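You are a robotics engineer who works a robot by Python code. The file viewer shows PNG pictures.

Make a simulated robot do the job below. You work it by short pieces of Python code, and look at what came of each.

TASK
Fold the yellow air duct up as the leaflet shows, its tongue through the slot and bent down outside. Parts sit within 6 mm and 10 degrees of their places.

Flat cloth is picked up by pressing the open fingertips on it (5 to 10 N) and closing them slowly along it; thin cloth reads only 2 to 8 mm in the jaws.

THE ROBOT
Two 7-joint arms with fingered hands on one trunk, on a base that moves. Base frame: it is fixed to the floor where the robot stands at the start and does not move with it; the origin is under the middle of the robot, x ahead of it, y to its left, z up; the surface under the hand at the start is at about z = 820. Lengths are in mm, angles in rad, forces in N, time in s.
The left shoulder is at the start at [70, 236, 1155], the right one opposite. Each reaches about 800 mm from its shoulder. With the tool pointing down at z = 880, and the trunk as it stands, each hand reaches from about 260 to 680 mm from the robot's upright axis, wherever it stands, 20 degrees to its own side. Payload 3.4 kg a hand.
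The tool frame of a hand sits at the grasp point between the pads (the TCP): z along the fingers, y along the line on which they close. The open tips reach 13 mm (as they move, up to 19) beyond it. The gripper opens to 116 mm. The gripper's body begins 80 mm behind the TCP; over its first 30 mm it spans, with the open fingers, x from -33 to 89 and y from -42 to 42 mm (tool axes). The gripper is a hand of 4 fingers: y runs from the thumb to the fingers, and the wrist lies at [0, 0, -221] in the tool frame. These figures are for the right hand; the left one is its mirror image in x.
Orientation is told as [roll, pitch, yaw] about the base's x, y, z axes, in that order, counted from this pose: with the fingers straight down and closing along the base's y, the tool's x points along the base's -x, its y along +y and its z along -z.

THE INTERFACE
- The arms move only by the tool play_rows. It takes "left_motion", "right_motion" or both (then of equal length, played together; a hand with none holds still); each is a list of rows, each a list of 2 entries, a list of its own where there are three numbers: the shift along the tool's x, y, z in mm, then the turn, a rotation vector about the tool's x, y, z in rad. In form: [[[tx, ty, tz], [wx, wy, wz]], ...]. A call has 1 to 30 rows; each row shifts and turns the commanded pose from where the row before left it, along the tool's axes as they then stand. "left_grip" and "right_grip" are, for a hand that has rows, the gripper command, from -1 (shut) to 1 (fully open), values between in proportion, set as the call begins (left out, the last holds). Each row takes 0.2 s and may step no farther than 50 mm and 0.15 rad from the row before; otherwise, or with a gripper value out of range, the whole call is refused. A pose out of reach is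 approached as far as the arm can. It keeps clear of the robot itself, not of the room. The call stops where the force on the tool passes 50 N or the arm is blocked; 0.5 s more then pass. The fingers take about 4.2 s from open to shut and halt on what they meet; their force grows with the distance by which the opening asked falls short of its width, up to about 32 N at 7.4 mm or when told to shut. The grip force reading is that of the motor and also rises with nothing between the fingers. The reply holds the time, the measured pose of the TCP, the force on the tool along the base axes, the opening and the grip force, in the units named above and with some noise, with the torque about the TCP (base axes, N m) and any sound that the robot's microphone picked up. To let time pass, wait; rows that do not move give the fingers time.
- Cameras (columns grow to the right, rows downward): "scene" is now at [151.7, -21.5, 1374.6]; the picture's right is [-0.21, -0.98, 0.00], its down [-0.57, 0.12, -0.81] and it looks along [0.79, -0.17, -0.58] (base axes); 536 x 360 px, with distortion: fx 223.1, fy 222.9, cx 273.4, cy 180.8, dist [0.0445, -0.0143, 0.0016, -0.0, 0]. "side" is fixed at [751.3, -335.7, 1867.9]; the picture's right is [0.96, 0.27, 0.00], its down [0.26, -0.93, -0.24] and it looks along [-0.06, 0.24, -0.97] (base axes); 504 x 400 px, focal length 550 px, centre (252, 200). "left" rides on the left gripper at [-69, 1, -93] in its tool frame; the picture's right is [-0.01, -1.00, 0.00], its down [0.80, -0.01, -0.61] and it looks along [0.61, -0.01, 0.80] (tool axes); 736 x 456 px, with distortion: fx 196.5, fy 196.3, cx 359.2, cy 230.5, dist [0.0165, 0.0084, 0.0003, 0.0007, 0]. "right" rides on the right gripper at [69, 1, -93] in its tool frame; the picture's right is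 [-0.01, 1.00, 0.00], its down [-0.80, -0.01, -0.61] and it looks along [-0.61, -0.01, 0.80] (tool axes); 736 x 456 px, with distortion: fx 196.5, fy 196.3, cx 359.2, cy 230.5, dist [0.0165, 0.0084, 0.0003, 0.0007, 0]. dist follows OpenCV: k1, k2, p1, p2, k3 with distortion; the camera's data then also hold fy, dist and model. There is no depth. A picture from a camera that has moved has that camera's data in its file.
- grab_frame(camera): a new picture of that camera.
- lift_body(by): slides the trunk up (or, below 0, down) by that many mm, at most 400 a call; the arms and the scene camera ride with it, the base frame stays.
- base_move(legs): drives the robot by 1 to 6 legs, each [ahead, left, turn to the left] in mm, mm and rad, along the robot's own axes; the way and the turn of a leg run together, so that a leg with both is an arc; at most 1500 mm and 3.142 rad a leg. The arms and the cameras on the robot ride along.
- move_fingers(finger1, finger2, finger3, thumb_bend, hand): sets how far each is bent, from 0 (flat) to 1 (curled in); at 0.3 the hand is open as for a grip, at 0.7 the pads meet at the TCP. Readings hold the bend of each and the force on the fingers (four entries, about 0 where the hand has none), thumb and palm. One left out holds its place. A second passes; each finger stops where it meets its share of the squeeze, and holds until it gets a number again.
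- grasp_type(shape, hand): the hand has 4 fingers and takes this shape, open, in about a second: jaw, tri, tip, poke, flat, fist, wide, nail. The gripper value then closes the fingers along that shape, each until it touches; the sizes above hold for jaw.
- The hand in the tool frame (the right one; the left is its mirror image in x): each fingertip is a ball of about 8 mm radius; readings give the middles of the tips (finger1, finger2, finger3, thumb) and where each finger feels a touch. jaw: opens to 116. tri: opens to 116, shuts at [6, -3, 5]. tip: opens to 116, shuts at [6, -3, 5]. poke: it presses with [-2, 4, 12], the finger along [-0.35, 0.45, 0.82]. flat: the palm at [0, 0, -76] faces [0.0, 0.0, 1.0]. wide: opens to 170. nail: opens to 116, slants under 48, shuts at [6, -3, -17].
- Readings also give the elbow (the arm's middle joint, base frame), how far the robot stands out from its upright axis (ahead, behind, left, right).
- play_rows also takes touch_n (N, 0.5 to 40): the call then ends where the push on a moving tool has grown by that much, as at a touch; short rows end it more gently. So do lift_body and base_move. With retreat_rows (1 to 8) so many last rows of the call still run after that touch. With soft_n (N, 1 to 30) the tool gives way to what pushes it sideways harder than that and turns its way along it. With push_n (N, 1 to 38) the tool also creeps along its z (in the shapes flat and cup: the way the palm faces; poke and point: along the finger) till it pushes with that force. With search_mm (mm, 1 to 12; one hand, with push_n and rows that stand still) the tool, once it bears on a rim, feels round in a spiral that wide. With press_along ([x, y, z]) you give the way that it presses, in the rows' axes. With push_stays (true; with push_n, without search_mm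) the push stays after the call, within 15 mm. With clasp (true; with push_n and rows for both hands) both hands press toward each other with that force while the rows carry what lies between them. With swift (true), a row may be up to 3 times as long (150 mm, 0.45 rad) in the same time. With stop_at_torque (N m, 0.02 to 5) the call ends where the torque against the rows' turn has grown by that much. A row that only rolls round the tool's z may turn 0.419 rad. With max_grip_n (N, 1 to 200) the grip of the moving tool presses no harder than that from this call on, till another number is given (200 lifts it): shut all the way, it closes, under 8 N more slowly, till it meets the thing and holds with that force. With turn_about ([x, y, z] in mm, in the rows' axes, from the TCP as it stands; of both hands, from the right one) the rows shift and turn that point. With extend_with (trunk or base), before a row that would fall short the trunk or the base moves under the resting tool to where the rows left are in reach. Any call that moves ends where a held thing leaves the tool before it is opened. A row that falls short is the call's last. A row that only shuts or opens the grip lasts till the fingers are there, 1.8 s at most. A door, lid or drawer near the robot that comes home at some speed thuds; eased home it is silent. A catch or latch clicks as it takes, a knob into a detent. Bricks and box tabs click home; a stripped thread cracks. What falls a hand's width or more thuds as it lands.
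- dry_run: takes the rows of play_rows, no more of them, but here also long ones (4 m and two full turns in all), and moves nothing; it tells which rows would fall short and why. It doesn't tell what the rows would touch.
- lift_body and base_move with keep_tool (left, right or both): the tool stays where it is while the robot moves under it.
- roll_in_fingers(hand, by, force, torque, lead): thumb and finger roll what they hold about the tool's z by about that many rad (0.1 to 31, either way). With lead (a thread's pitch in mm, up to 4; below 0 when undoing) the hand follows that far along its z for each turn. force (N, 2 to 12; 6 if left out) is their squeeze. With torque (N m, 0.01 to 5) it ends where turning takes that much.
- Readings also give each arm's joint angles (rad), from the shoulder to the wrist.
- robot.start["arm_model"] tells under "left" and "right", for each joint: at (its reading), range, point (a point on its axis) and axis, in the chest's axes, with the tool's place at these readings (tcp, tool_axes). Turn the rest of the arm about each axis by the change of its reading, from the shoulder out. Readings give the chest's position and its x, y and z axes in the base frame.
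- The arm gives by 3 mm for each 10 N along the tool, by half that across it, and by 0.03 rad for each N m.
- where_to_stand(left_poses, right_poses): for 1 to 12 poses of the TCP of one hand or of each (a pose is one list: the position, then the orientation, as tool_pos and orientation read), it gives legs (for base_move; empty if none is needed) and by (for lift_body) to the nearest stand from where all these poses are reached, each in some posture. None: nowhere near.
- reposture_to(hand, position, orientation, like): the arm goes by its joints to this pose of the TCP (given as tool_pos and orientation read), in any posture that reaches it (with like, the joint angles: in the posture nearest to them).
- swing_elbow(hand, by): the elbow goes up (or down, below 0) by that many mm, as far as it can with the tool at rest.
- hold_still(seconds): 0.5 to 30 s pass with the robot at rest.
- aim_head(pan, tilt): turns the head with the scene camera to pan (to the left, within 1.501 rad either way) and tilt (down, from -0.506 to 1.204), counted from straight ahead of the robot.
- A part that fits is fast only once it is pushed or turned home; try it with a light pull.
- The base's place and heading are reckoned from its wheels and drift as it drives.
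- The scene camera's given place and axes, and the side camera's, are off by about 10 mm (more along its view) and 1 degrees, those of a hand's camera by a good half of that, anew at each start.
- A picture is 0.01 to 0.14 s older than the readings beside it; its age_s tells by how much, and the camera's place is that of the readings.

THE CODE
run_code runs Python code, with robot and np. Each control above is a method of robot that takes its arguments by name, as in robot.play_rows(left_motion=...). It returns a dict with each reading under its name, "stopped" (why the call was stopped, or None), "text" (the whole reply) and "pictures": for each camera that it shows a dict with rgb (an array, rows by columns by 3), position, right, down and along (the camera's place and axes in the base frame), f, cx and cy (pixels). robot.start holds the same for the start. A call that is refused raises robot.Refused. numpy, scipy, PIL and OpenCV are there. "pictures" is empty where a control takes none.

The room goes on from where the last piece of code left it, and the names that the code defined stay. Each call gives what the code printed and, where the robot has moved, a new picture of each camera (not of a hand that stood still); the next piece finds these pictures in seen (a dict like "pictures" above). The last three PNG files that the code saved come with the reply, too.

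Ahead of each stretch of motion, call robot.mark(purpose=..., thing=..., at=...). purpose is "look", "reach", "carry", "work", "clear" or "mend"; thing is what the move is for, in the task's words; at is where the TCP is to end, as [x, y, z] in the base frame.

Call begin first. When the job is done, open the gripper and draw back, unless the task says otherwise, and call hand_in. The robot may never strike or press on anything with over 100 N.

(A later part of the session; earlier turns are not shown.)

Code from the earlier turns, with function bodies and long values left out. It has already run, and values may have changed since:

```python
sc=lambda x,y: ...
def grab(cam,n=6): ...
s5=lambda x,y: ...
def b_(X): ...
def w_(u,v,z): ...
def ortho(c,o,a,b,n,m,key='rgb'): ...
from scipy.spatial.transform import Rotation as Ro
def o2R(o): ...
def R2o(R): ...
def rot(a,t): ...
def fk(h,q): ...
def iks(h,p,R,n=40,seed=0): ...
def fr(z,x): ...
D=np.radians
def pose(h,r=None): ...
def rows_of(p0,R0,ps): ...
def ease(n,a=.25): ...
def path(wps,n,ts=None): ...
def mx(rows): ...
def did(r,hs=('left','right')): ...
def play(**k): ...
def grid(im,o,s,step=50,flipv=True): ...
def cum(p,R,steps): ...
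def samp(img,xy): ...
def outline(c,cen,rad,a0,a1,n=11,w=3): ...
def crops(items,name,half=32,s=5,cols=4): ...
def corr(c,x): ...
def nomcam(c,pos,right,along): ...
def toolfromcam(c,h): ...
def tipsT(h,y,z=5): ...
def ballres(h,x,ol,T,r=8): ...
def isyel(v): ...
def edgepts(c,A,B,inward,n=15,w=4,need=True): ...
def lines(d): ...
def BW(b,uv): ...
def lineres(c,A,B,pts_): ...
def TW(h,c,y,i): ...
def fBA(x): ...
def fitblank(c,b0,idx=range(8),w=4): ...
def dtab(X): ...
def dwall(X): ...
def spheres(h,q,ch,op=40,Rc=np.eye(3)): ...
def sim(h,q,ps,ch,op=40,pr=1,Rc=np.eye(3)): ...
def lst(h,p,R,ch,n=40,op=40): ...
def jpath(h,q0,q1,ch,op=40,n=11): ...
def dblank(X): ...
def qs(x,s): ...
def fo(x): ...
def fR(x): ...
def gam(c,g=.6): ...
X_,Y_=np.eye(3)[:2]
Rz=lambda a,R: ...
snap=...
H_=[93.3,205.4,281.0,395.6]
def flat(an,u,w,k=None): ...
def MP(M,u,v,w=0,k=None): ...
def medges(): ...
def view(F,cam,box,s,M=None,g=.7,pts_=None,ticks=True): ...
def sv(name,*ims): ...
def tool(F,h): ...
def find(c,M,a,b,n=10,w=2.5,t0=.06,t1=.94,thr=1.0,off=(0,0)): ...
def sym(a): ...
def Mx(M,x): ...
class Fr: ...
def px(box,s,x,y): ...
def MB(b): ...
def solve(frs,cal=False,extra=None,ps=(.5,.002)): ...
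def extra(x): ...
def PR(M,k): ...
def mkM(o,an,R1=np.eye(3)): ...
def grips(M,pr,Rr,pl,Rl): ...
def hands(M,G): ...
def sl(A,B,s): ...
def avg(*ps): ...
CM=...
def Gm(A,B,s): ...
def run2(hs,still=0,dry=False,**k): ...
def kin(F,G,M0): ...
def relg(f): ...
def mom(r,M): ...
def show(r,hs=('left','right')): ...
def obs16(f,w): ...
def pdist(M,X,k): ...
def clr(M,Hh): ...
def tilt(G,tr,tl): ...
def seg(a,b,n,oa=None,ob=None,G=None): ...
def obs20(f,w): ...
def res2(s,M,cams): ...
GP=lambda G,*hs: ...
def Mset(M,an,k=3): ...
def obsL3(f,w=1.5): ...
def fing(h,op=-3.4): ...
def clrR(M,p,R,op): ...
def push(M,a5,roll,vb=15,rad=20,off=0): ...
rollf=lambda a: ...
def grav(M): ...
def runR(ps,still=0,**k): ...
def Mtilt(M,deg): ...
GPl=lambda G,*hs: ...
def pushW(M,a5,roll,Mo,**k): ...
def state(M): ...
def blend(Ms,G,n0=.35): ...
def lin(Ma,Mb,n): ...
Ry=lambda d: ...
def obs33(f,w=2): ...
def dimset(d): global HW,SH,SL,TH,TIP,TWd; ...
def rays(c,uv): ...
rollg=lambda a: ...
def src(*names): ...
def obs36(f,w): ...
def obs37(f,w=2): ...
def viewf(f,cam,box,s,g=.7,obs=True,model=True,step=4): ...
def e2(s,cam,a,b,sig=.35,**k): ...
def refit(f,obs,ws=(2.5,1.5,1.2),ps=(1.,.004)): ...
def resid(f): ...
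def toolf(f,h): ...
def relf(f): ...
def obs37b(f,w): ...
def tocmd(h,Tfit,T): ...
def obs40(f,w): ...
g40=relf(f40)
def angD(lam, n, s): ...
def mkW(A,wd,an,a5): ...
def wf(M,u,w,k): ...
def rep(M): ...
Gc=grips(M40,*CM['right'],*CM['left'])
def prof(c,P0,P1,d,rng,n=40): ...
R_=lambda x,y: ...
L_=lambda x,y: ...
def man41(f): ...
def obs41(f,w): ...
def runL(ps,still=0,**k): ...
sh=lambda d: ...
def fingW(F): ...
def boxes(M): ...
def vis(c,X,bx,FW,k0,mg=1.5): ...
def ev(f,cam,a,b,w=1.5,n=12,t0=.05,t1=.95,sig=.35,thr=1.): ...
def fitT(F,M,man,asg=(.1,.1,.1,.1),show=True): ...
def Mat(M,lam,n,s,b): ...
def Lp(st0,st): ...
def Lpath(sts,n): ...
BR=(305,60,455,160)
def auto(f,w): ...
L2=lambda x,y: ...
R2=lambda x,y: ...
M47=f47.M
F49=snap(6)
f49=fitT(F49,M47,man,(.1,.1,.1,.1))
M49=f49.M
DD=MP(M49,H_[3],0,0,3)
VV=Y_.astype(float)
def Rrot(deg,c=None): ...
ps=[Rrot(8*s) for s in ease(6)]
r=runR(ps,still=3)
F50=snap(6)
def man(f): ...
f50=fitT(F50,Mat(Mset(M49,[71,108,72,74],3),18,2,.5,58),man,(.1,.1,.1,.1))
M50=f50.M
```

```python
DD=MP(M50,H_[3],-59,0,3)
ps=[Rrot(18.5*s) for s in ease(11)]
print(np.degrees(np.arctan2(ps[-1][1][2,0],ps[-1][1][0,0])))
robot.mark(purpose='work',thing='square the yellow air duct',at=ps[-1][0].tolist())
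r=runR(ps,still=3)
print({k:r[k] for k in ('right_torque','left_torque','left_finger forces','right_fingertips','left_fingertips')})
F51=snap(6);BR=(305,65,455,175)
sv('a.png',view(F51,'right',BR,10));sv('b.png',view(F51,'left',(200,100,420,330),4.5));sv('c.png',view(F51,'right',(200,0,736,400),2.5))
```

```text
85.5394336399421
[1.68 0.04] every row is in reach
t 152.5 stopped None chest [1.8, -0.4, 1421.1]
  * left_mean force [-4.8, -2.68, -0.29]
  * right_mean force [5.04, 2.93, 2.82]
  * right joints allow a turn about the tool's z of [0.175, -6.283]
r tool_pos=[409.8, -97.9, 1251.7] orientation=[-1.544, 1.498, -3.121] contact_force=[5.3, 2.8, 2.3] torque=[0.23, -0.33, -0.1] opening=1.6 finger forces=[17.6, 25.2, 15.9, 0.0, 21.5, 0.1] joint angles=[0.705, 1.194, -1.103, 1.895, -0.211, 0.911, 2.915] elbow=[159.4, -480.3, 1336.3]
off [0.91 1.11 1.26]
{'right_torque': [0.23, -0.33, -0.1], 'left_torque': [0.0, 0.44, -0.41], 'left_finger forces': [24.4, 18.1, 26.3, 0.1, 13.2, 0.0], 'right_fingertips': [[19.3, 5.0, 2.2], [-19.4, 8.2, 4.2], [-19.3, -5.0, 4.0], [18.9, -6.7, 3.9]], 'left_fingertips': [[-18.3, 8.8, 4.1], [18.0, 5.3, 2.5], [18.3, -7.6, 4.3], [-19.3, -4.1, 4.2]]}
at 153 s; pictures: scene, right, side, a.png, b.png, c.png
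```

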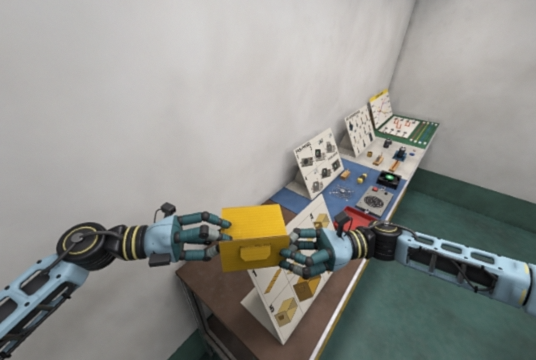

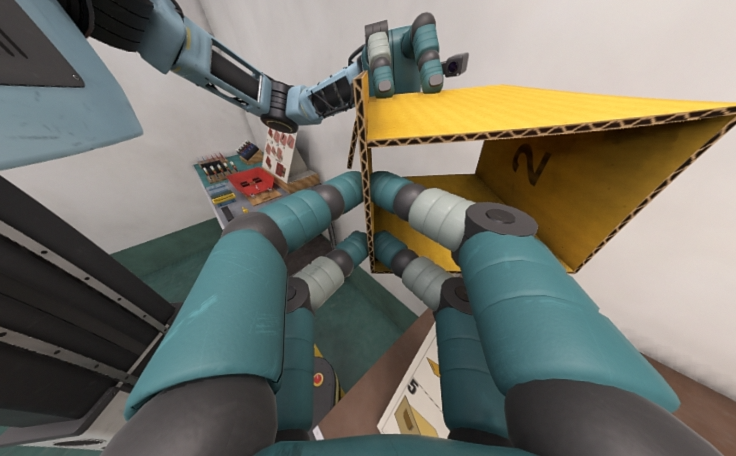

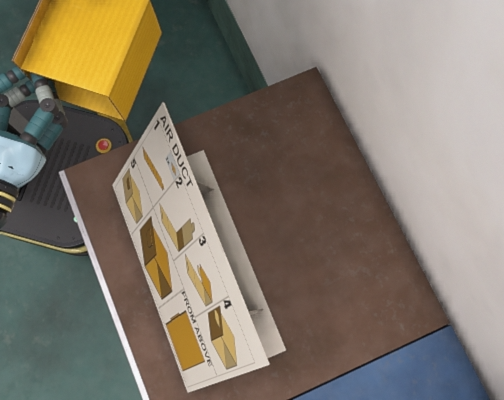

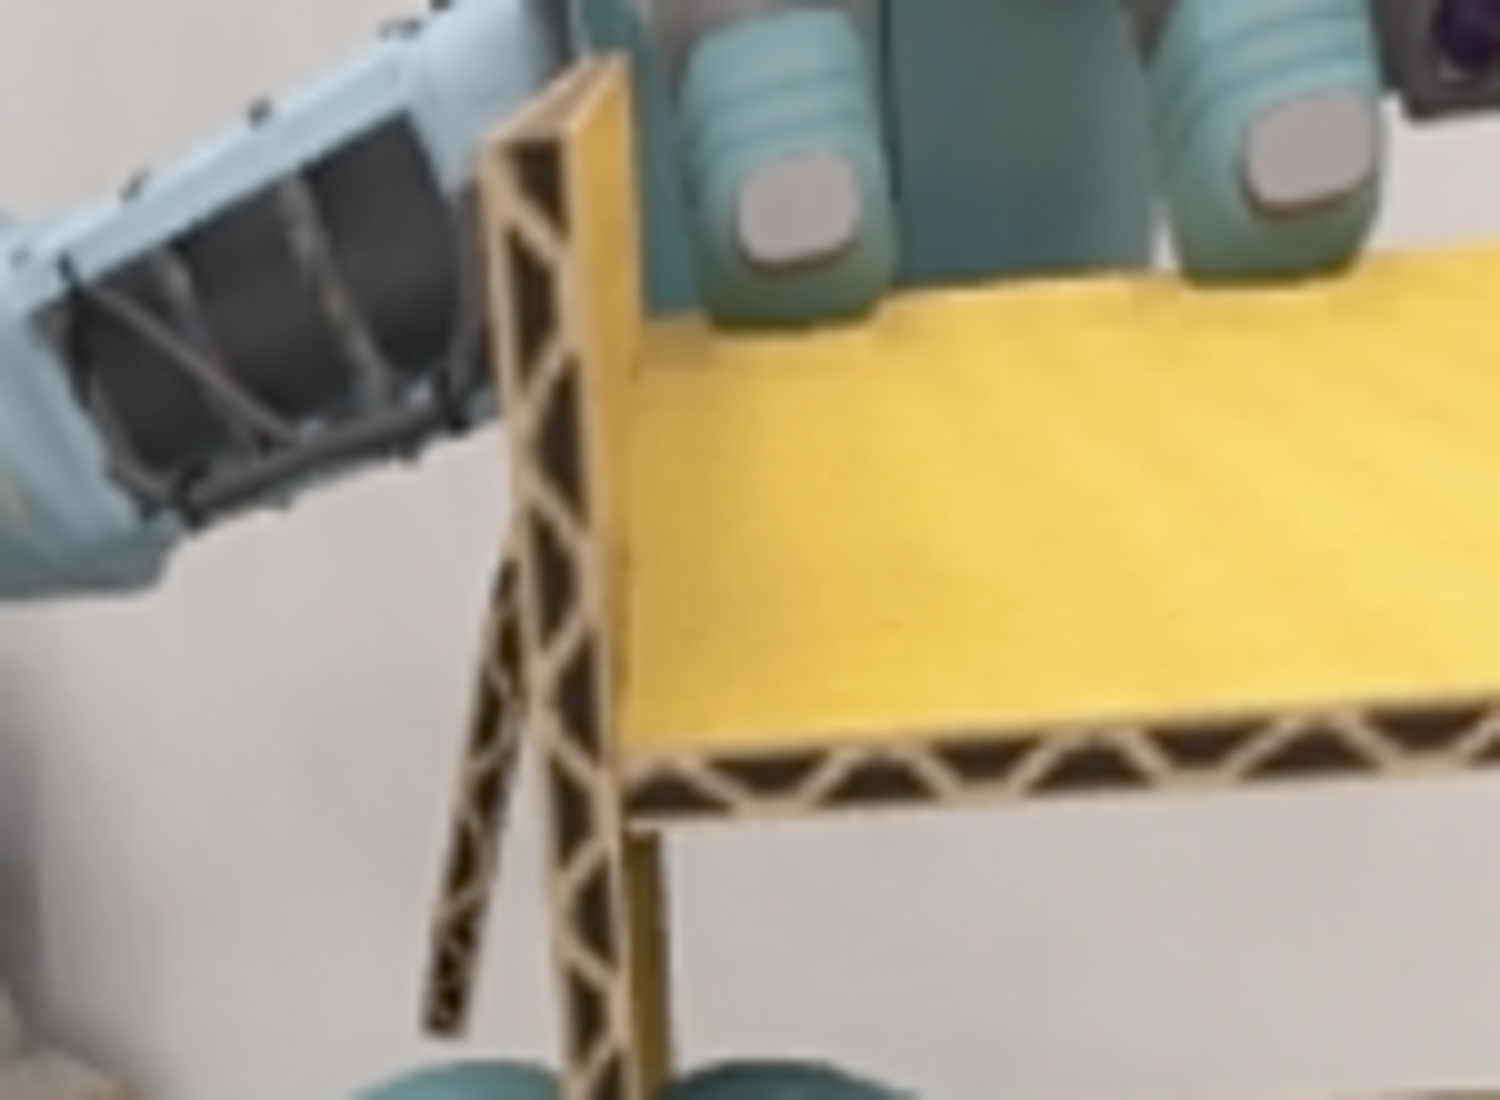

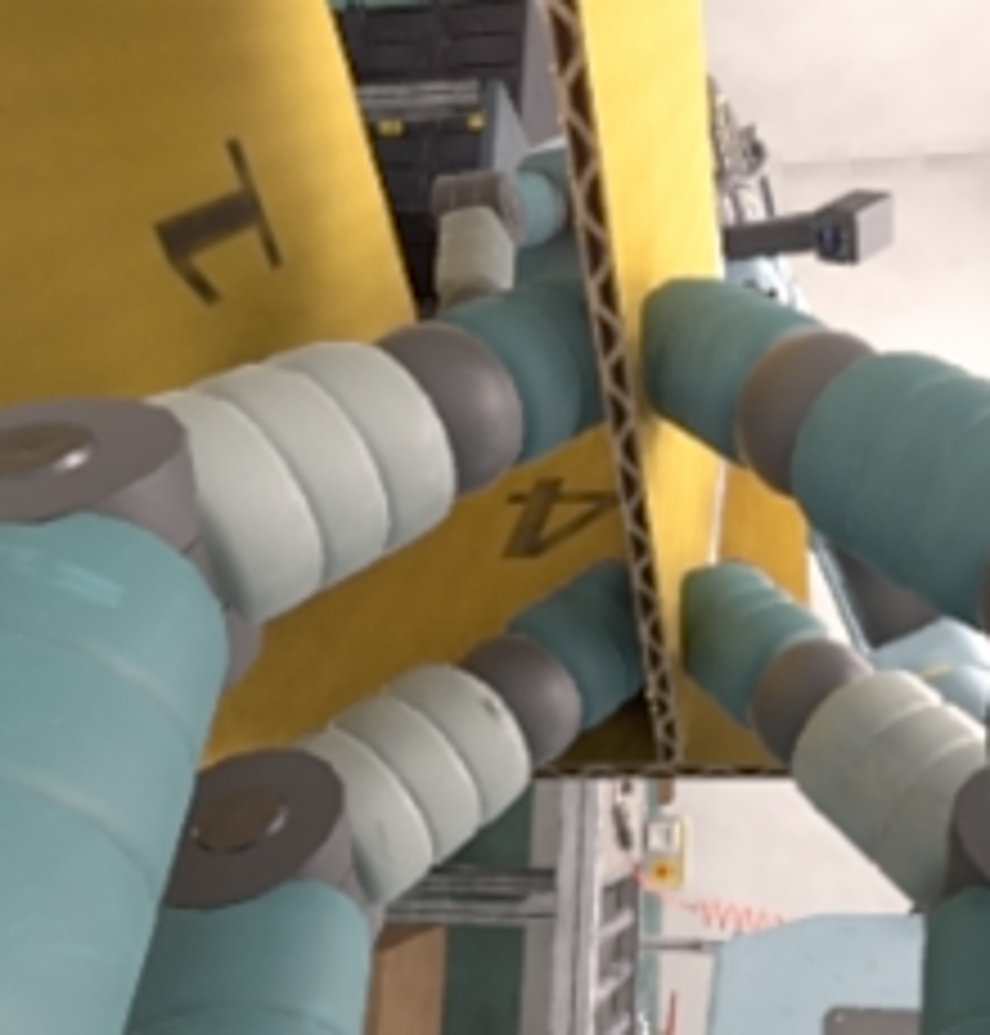

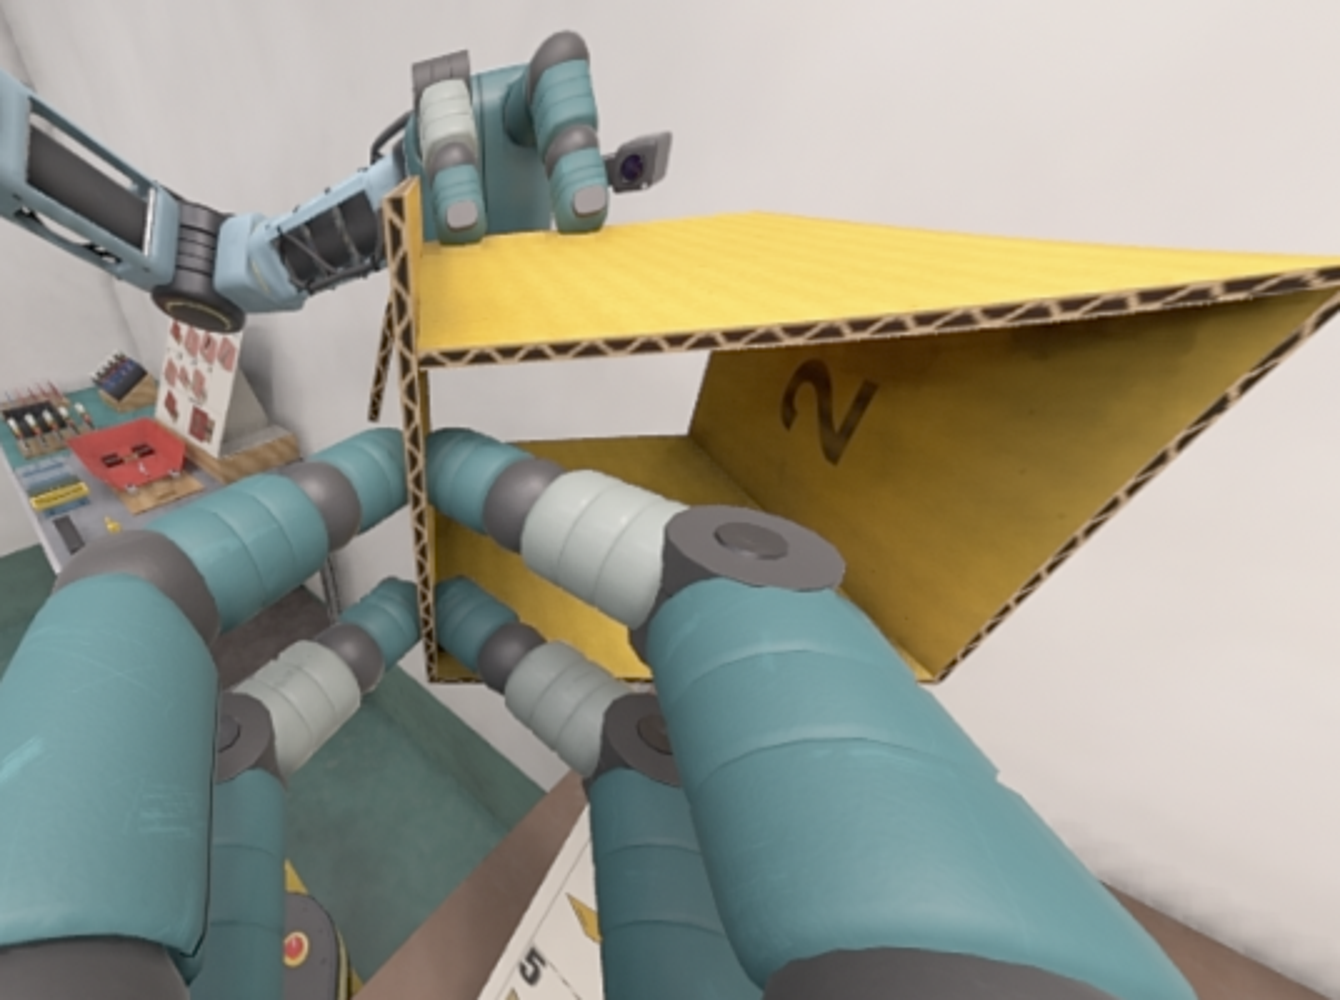

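```python
def man(f):
    f.p('right','(0,-W,t,0)',R_(575,131),.6);f.p('right','(0,-W,-t,0)',R_(477,141));f.p('right','(0,W,t,0)',R_(630,52),.5)
    f.p('right','(SH,-W,-t,3)',R_(625,752),.5);f.p('right','(SH,-W,t,3)',R_(628,836),.5);f.l('right','(SH,W,-t,3)','(H3,W,-t,3)',[R_(665,320),R_(1000,284),R_(1450,245)])
    f.l('left','(0,W,-t,0)','(H1,W,-t,0)',[L2(560,779),L2(780,779)],.6)
    f.p('right','(TIP,-20.5,-t,4)',R_(418,1033),.5);f.p('right','(TIP,-20.5,t,4)',R_(465,1041),.5)
    f.p('right','(H1,-W,0,0)',R2(432,681),.7);f.p('right','(H2,-W,0,1)',R2(939,681),.7);f.p('right','(H2,W,t,1)',R2(688,435),.7);f.p('right','(H3,W,-t,3)',R2(750,210),1)
    f.l('right','(H3,-W,0,3)','(SH,-W,0,3)',[R2(700,342),R2(1000,313),R2(1280,279)],.7);f.l('right','(H2,-W,0,2)','(H3,-W,0,2)',[R2(1050,564),R2(1200,423),R2(1300,333)],.8)
f51=fitT(F51,Mset(M50,[90.5,89.5,89.5,74],3),man,(.1,.1,.1,.1));M51=f51.M
mom(r,M51)
sv('b.png',viewf(f51,'right',(300,50,736,300),3.4))
```

```text
angles [88.45 92.75 88.   73.68] med 0.38 {'left': [0.0, 0.2, -0.0, -0.4, 0.0, 0.1], 'right': [0.1, 0.1, -0.1, -0.0, 0.3, 0.3]}
angles [88.2  93.05 87.62 73.83] med 0.44 {'left': [-0.1, 0.1, 0.2, 2.1, 0.2, 3.6], 'right': [0.2, -0.1, -0.0, 3.1, 0.3, 3.8]}
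angles [88.23 93.02 87.66 73.81] med 0.46 {'left': [-0.1, 0.1, 0.2, 2.1, 0.0, 3.6], 'right': [0.2, -0.2, 0.0, 2.9, 0.3, 4.0]}
right [ 60.5  -59.4   -0.04] [-2.65  4.55 -1.64]
left [77.54 56.61 -1.14] [-3.04 -5.89 -3.1 ]
o [ 414.3   -37.36 1222.03] R1 [ 1.64  1.51 -3.38]
lam 1.1 beta 72.7 D [ 3.76 -0.52] tip [ 12.12 -27.37] an [88.2 93.  87.7 73.8]
P [ 13.55 -26.92] Q [ 10.68 -27.81]
moments mNm [[164.0, 82.0], [-165.0, 62.0], [205.0, 410.0]] mean [123. -51. 308.] F [-4.92 -2.81 -1.55]
at 153 s; pictures: a.png, b.png
```

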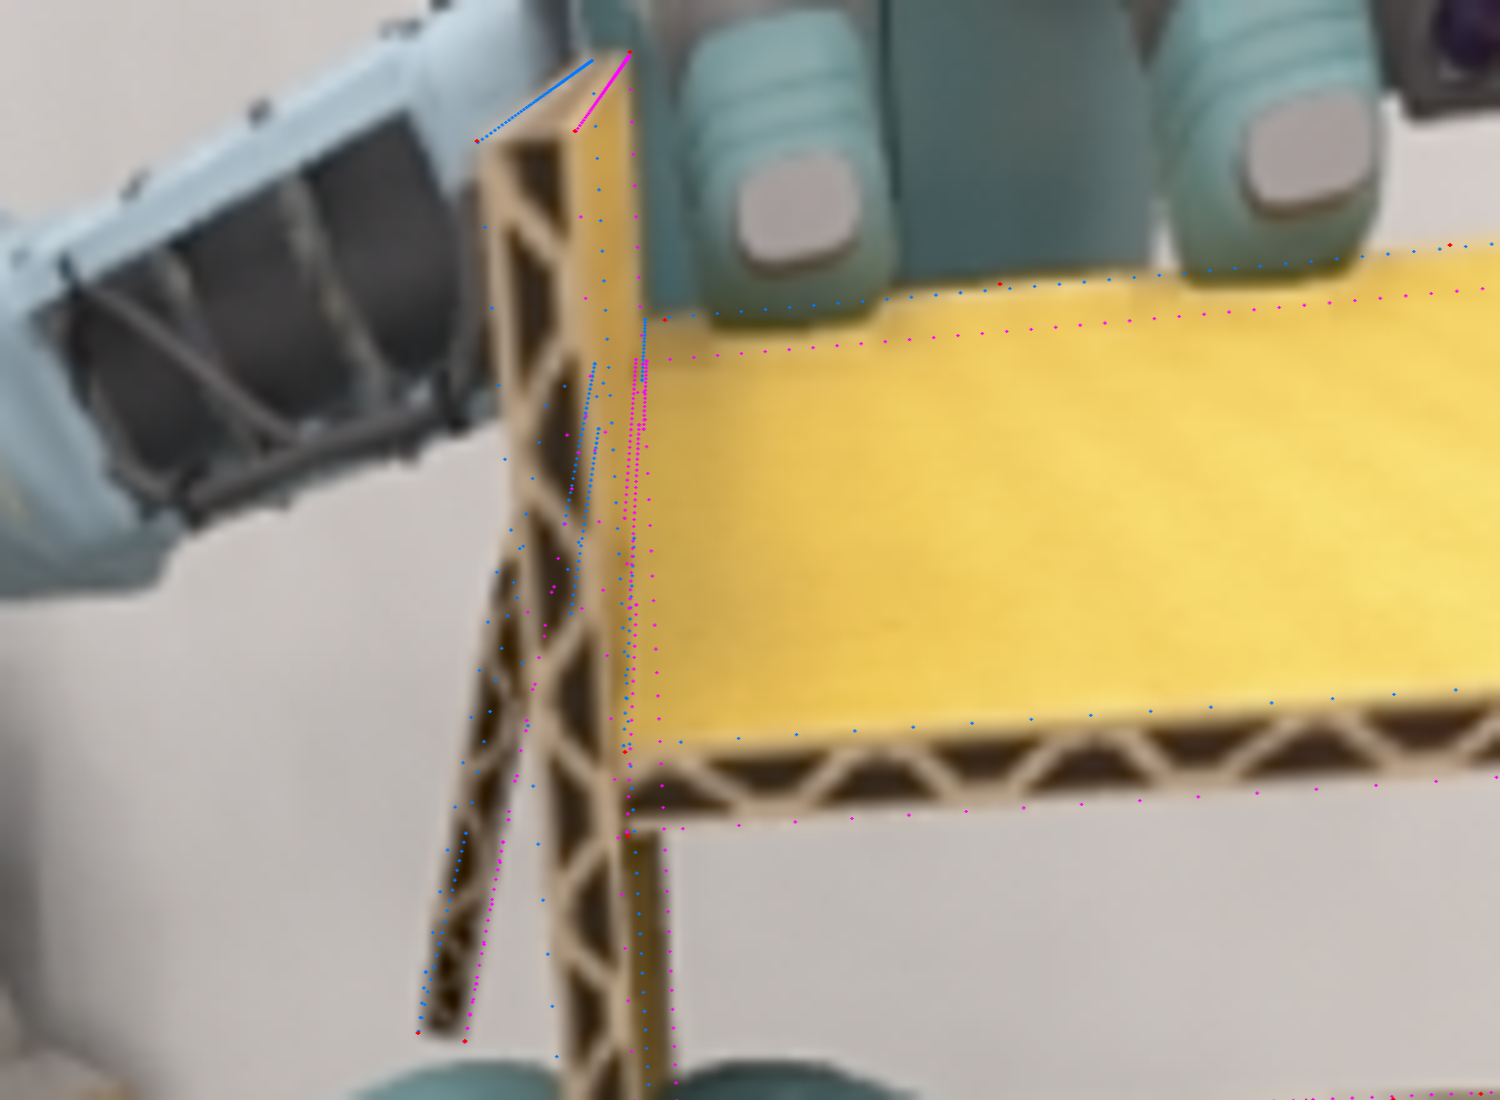

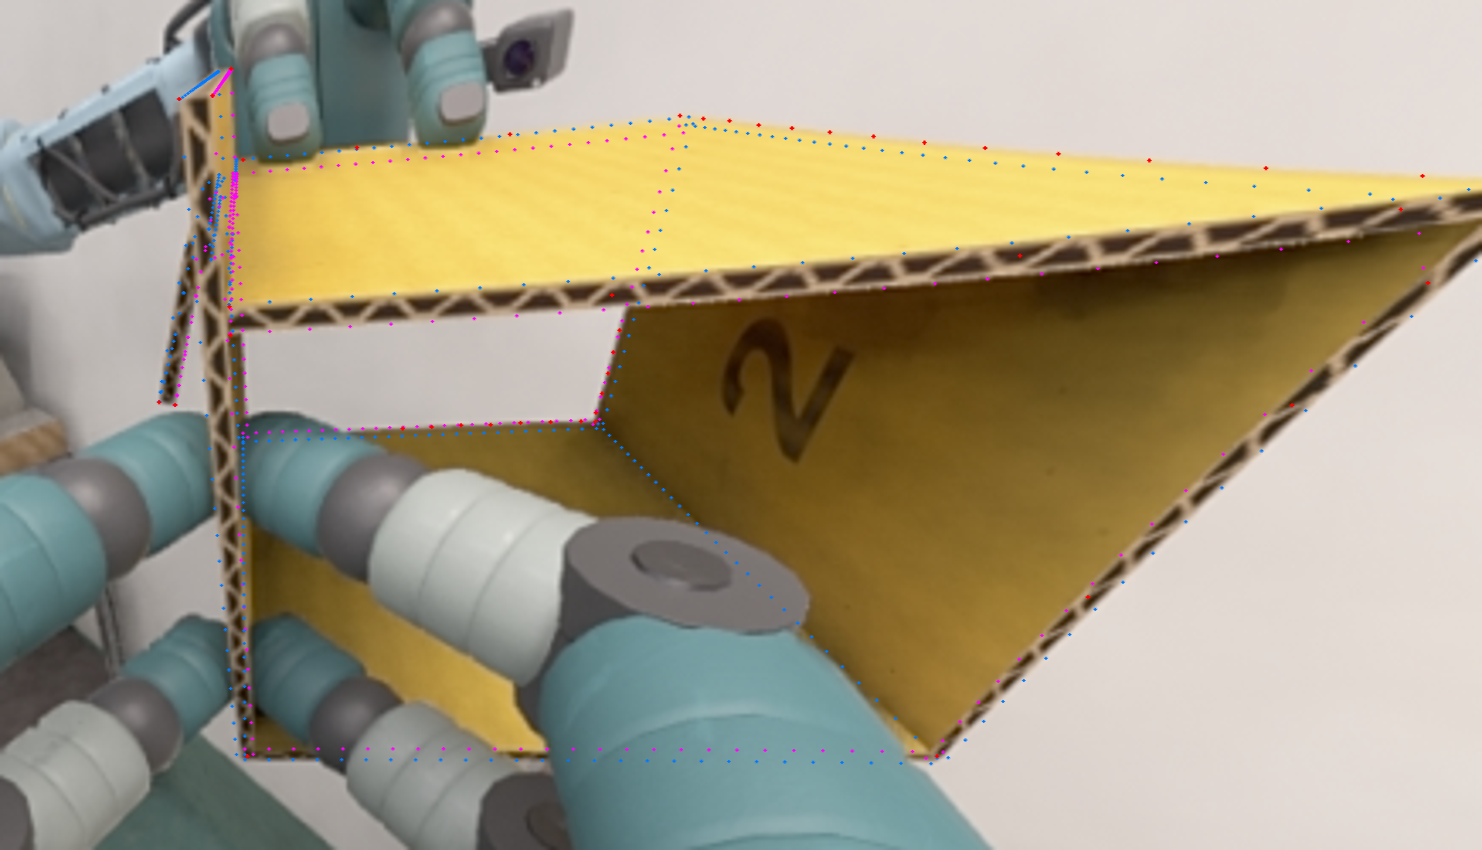

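```python
RV=lambda v:Ro.from_rotvec(D(np.array(v,float))).as_matrix()
Gn={'left':(np.array([77.3,56.5,-.8]),RV([-3.3,-.4,0])@fr(-Y_,X_)),'right':(np.array([60.5,-59.2,0]),RV([-1,0.1,-.5])@fr(Y_,-X_))}
# commanded = actual + the steady offset seen without load
offc={h:(Gc[h][0]-g40[h][0],Gc[h][1]@g40[h][1].T) for h in Gn}
Gnc={h:(Gn[h][0]+offc[h][0],offc[h][1]@Gn[h][1]) for h in Gn}
Msq=mkM([0,0,0],[90.4,90.8,89.9,74]);Msq=(Msq[0]+CM['left'][0]-np.array([2,0,0])-hands(Msq,Gnc)['left'][0],Msq[1],Msq[2]);T=hands(Msq,Gnc)
DD=MP(M51,H_[3],-59,0,3)
hs=[{'left':CM['left'],'right':Rrot(a)} for a in (.8,1.9,2.5,2.5)]
S=hs[-1]
hs+=[{h:(S[h][0]+(T[h][0]-S[h][0])*s,sl(S[h][1],T[h][1],s)) for h in T} for s in ease(5)]
for h in T: print(h,T[h][0]-S[h][0],np.degrees(Ro.from_matrix(T[h][1]@S[h][1].T).as_rotvec()))
robot.mark(purpose='work',thing='square the yellow air duct',at=T['right'][0].tolist())
r=run2(hs,still=2)
F52=snap(6)
sv('a.png',view(F52,'right',BR,10));sv('b.png',view(F52,'left',(200,100,420,330),4.5));sv('c.png',view(F52,'right',(200,0,736,400),2.5))
```

```text
right [9.04 0.32 5.29] [ 0.14 -6.58  1.25]
left [-2.  0.  0.] [-1.52  4.65 -0.22]
{'left_motion': array([0.53, 0.02]), 'right_motion': array([2.76, 0.03])}
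every row is in reach
t 154.8 stopped None chest [1.8, -0.4, 1421.1]
  * left_mean force [0.7, 0.38, 0.53]
  * right_mean force [-0.46, -0.26, -0.7]
  * left joints allow a turn about the tool's z of [1.92, -5.411]
  * right joints allow a turn about the tool's z of [0.175, -6.283]
l tool_pos=[448.8, 15.1, 1297.1] orientation=[-1.518, -0.025, 0.001] contact_force=[-0.6, 0.9, 0.2] torque=[-0.06, -0.05, -0.01] opening=0.0 finger forces=[20.8, 19.7, 19.0, 0.1, 22.2, 0.1] joint angles=[0.59, 0.78, -0.702, 1.861, -0.85, 0.888, -1.272] elbow=[202.0, 414.6, 1260.3]
r tool_pos=[415.7, -101.4, 1256.7] orientation=[-0.945, 1.551, -2.5] contact_force=[-0.9, -0.7, -1.6] torque=[-0.07, 0.09, 0.01] opening=1.3 finger forces=[19.8, 20.4, 22.6, 0.0, 18.0, 0.0] joint angles=[0.731, 1.173, -1.096, 1.861, -0.241, 0.949, 2.902] elbow=[167.5, -478.8, 1331.2]
right off [-0.32 -2.71  1.03] [-0.31  0.54 -0.16]
left off [ 0.12 -0.92 -0.74] [-0.23 -0.04 -0.06]
at 155 s; pictures: scene, right, left, side, a.png, b.png, c.png
```

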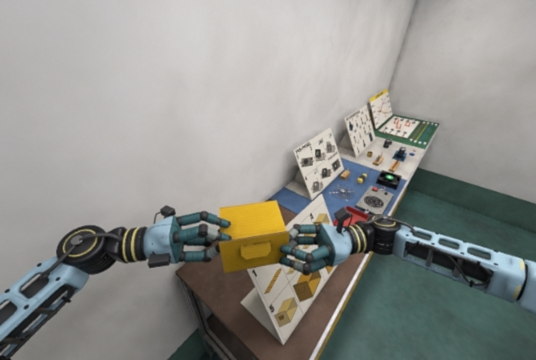

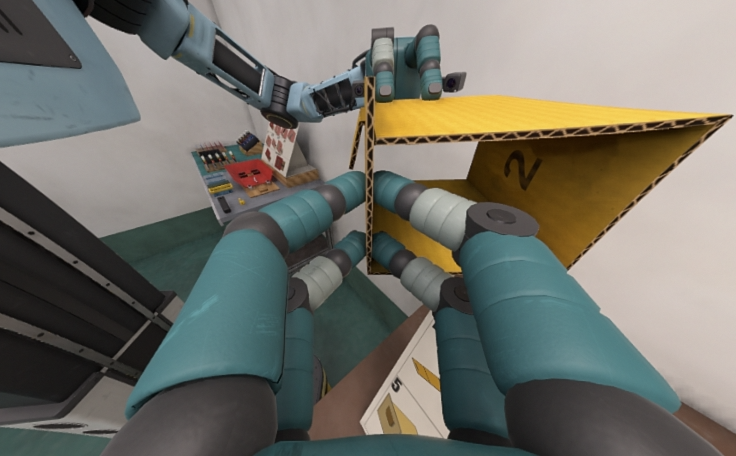

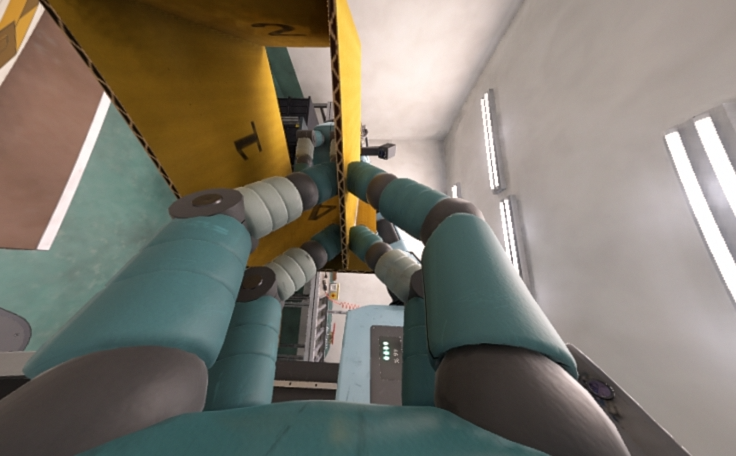

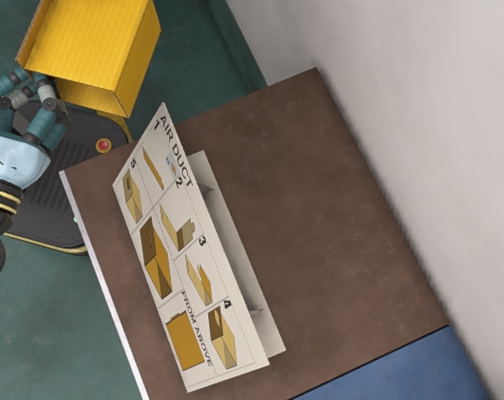

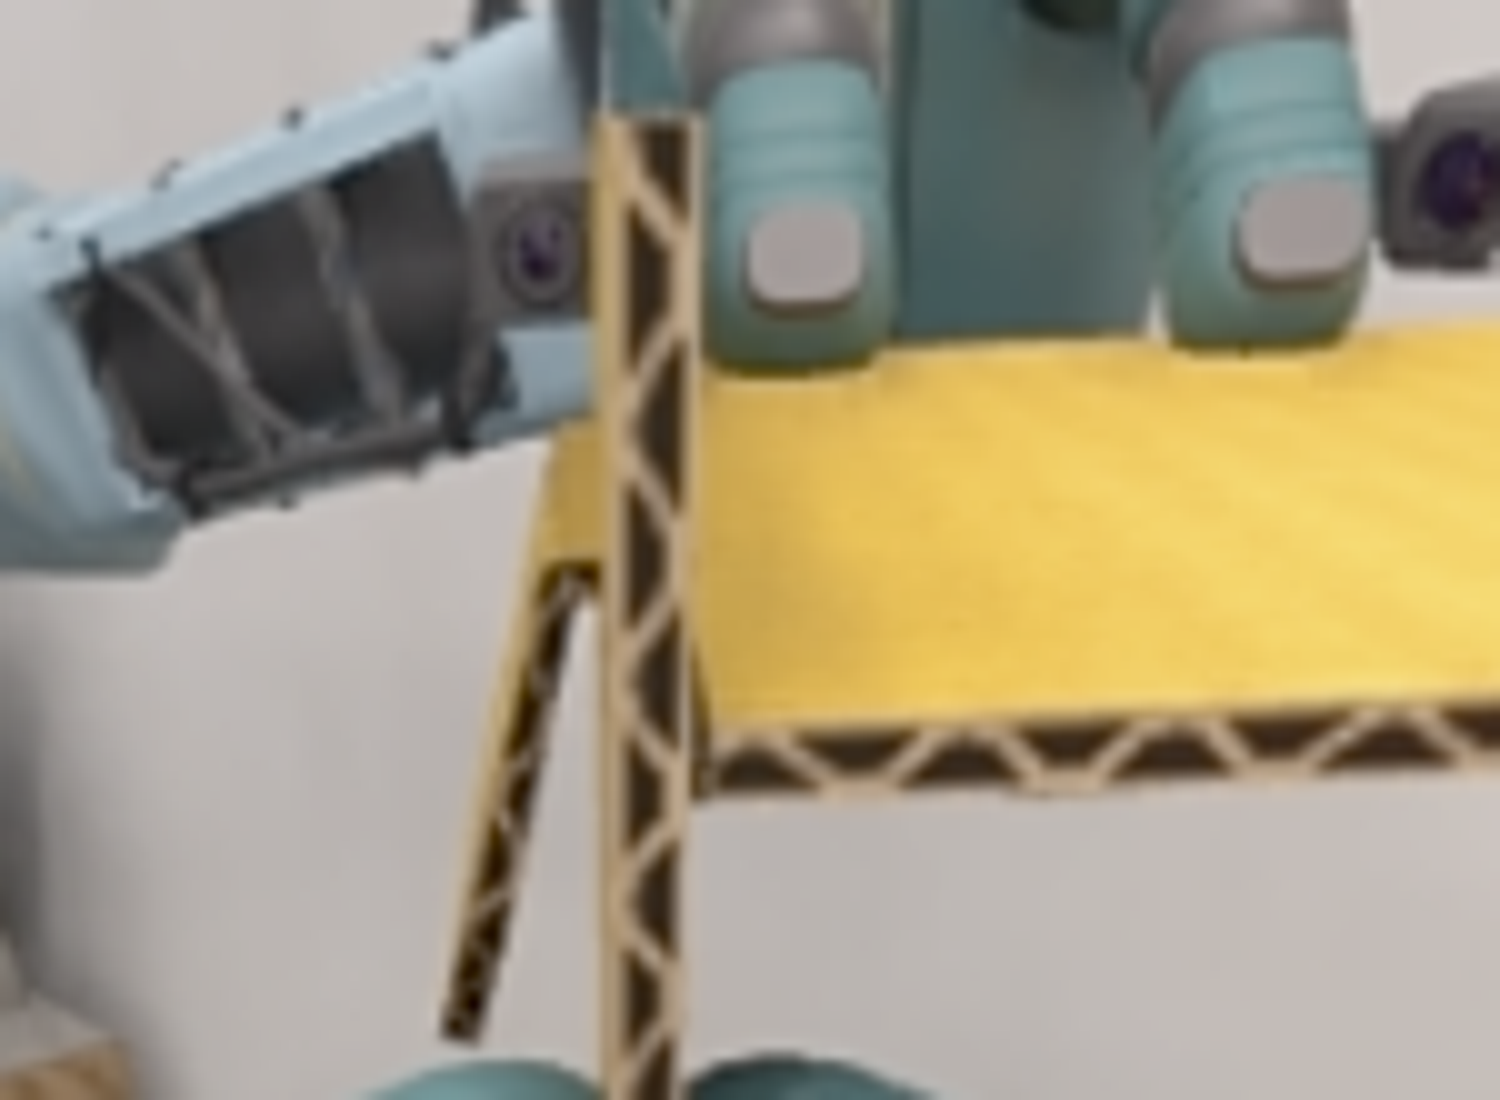

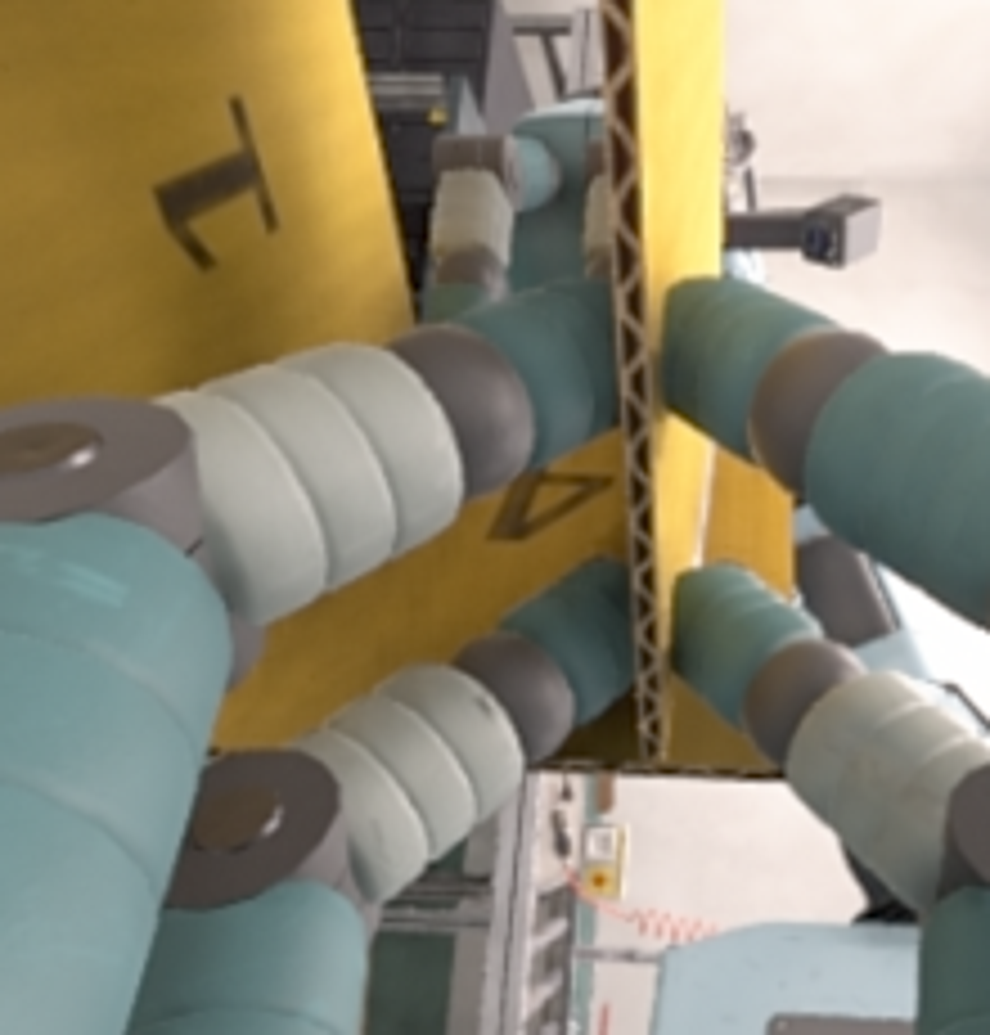

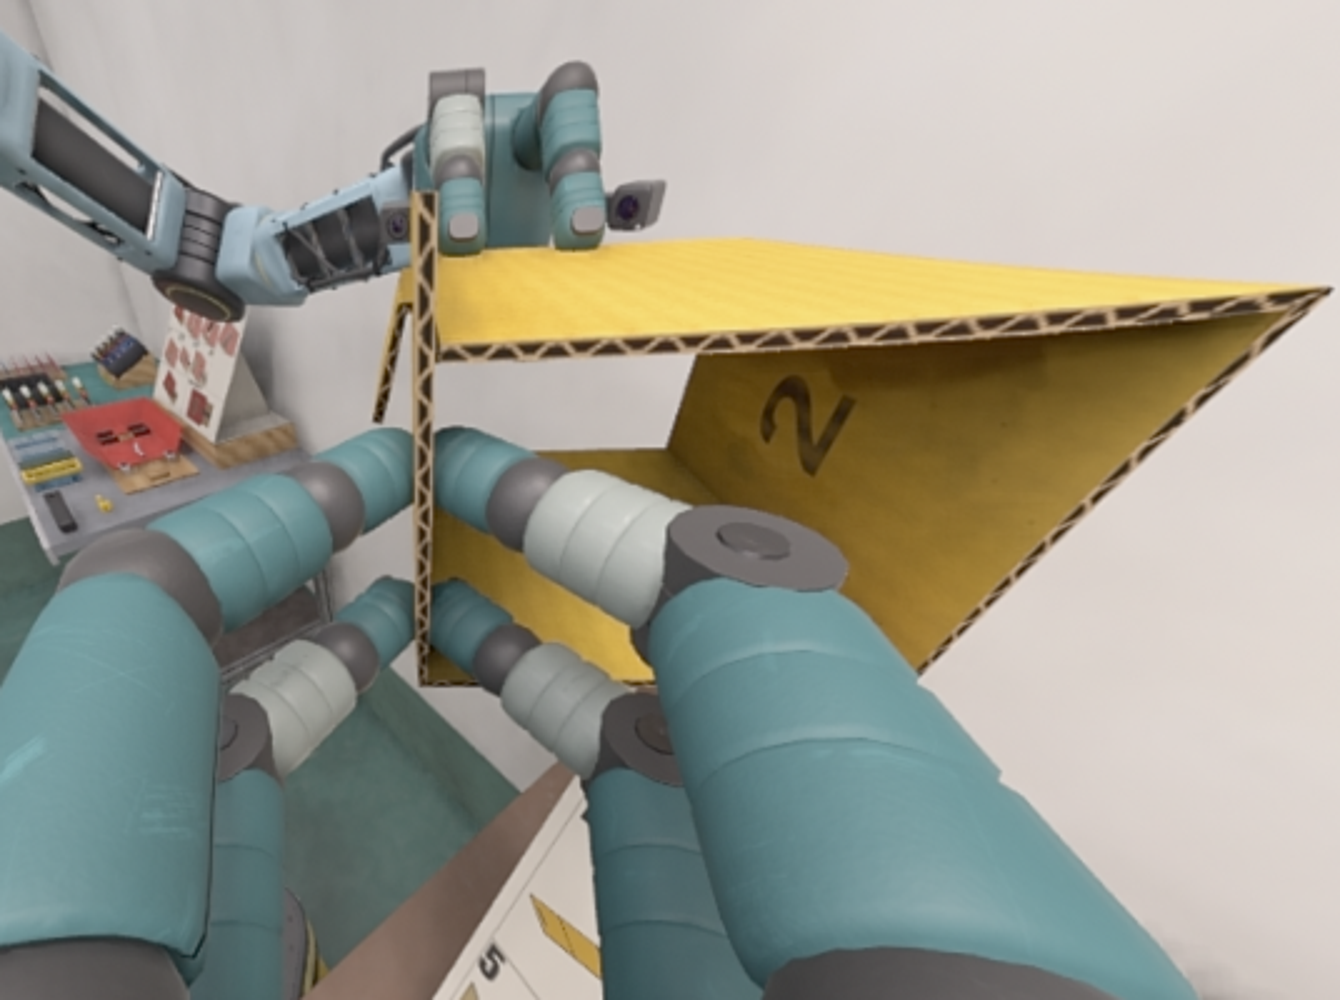

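```python
def man(f):
    f.p('right','(0,-W,t,0)',R_(706,115),.5);f.p('right','(0,-W,-t,0)',R_(608,114),.6)
    f.p('right','(SH,-W,-t,3)',R_(712,722),.5);f.p('right','(SH,-W,t,3)',R_(708,803),.5);f.l('right','(SH,W,-t,3)','(H3,W,-t,3)',[R_(920,347),R_(1100,339),R_(1450,321)])
    f.l('left','(0,W,-t,0)','(H1,W,-t,0)',[L2(560,772),L2(770,780)],.6)
    f.p('right','(TIP,-20.5,-t,4)',R_(437,1036),.5);f.p('right','(TIP,-20.5,t,4)',R_(483,1046),.5)
    f.p('right','(H1,-W,0,0)',R2(424,684),.7);f.p('right','(H2,W,t,1)',R2(668,448),.7);f.p('right','(H3,W,-t,3)',R2(740,237),1);f.p('right','(H3,-W,0,3)',R2(1316,295),1)
    f.l('right','(H3,-W,0,3)','(SH,-W,0,3)',[R2(700,343),R2(1000,322)],.7);f.l('right','(H2,-W,0,2)','(H3,-W,0,2)',[R2(950,641),R2(1100,501),R2(1250,359)],.8)
    f.p('left','(H2,-W,t,1)',(265.3,46.3),.8)
f52=fitT(F52,Msq,man,(.1,.1,.1,.1));M52=f52.M
sv('b.png',viewf(f52,'right',(300,50,736,300),3.4));sv('c.png',viewf(f52,'left',(0,0,420,300),3.2))
```

```text
angles [90.49 90.44 90.02 74.32] med 0.38 {'left': [0.5, 0.1, -1.4, 2.2, 0.4, 2.4], 'right': [-0.5, 1.2, -0.3, -0.8, -0.9, 2.8]}
angles [90.46 90.44 89.97 78.16] med 0.29 {'left': [0.6, 0.2, -0.4, 3.2, 3.4, 2.5], 'right': [-0.1, 0.8, 0.0, 1.3, 1.6, 2.8]}
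angles [90.4  90.5  89.91 78.37] med 0.32 {'left': [0.6, 0.2, -0.4, 3.3, 3.2, 2.4], 'right': [-0.1, 0.8, 0.0, 1.1, 1.6, 2.8]}
right [ 60.58 -58.78   0.43] [-1.06  0.51 -0.11]
left [77.61 56.58 -0.72] [-3.29 -1.07 -0.76]
o [ 416.32  -41.11 1224.42] R1 [-0.48  0.06 -0.43]
lam -0.8 beta 79.2 D [ 3.28 -0.07] tip [  8.56 -27.68] an [90.4 90.5 89.9 78.4]
P [ 10.03 -27.4 ] Q [  7.08 -27.97]
at 155 s; pictures: a.png, b.png, c.png
```

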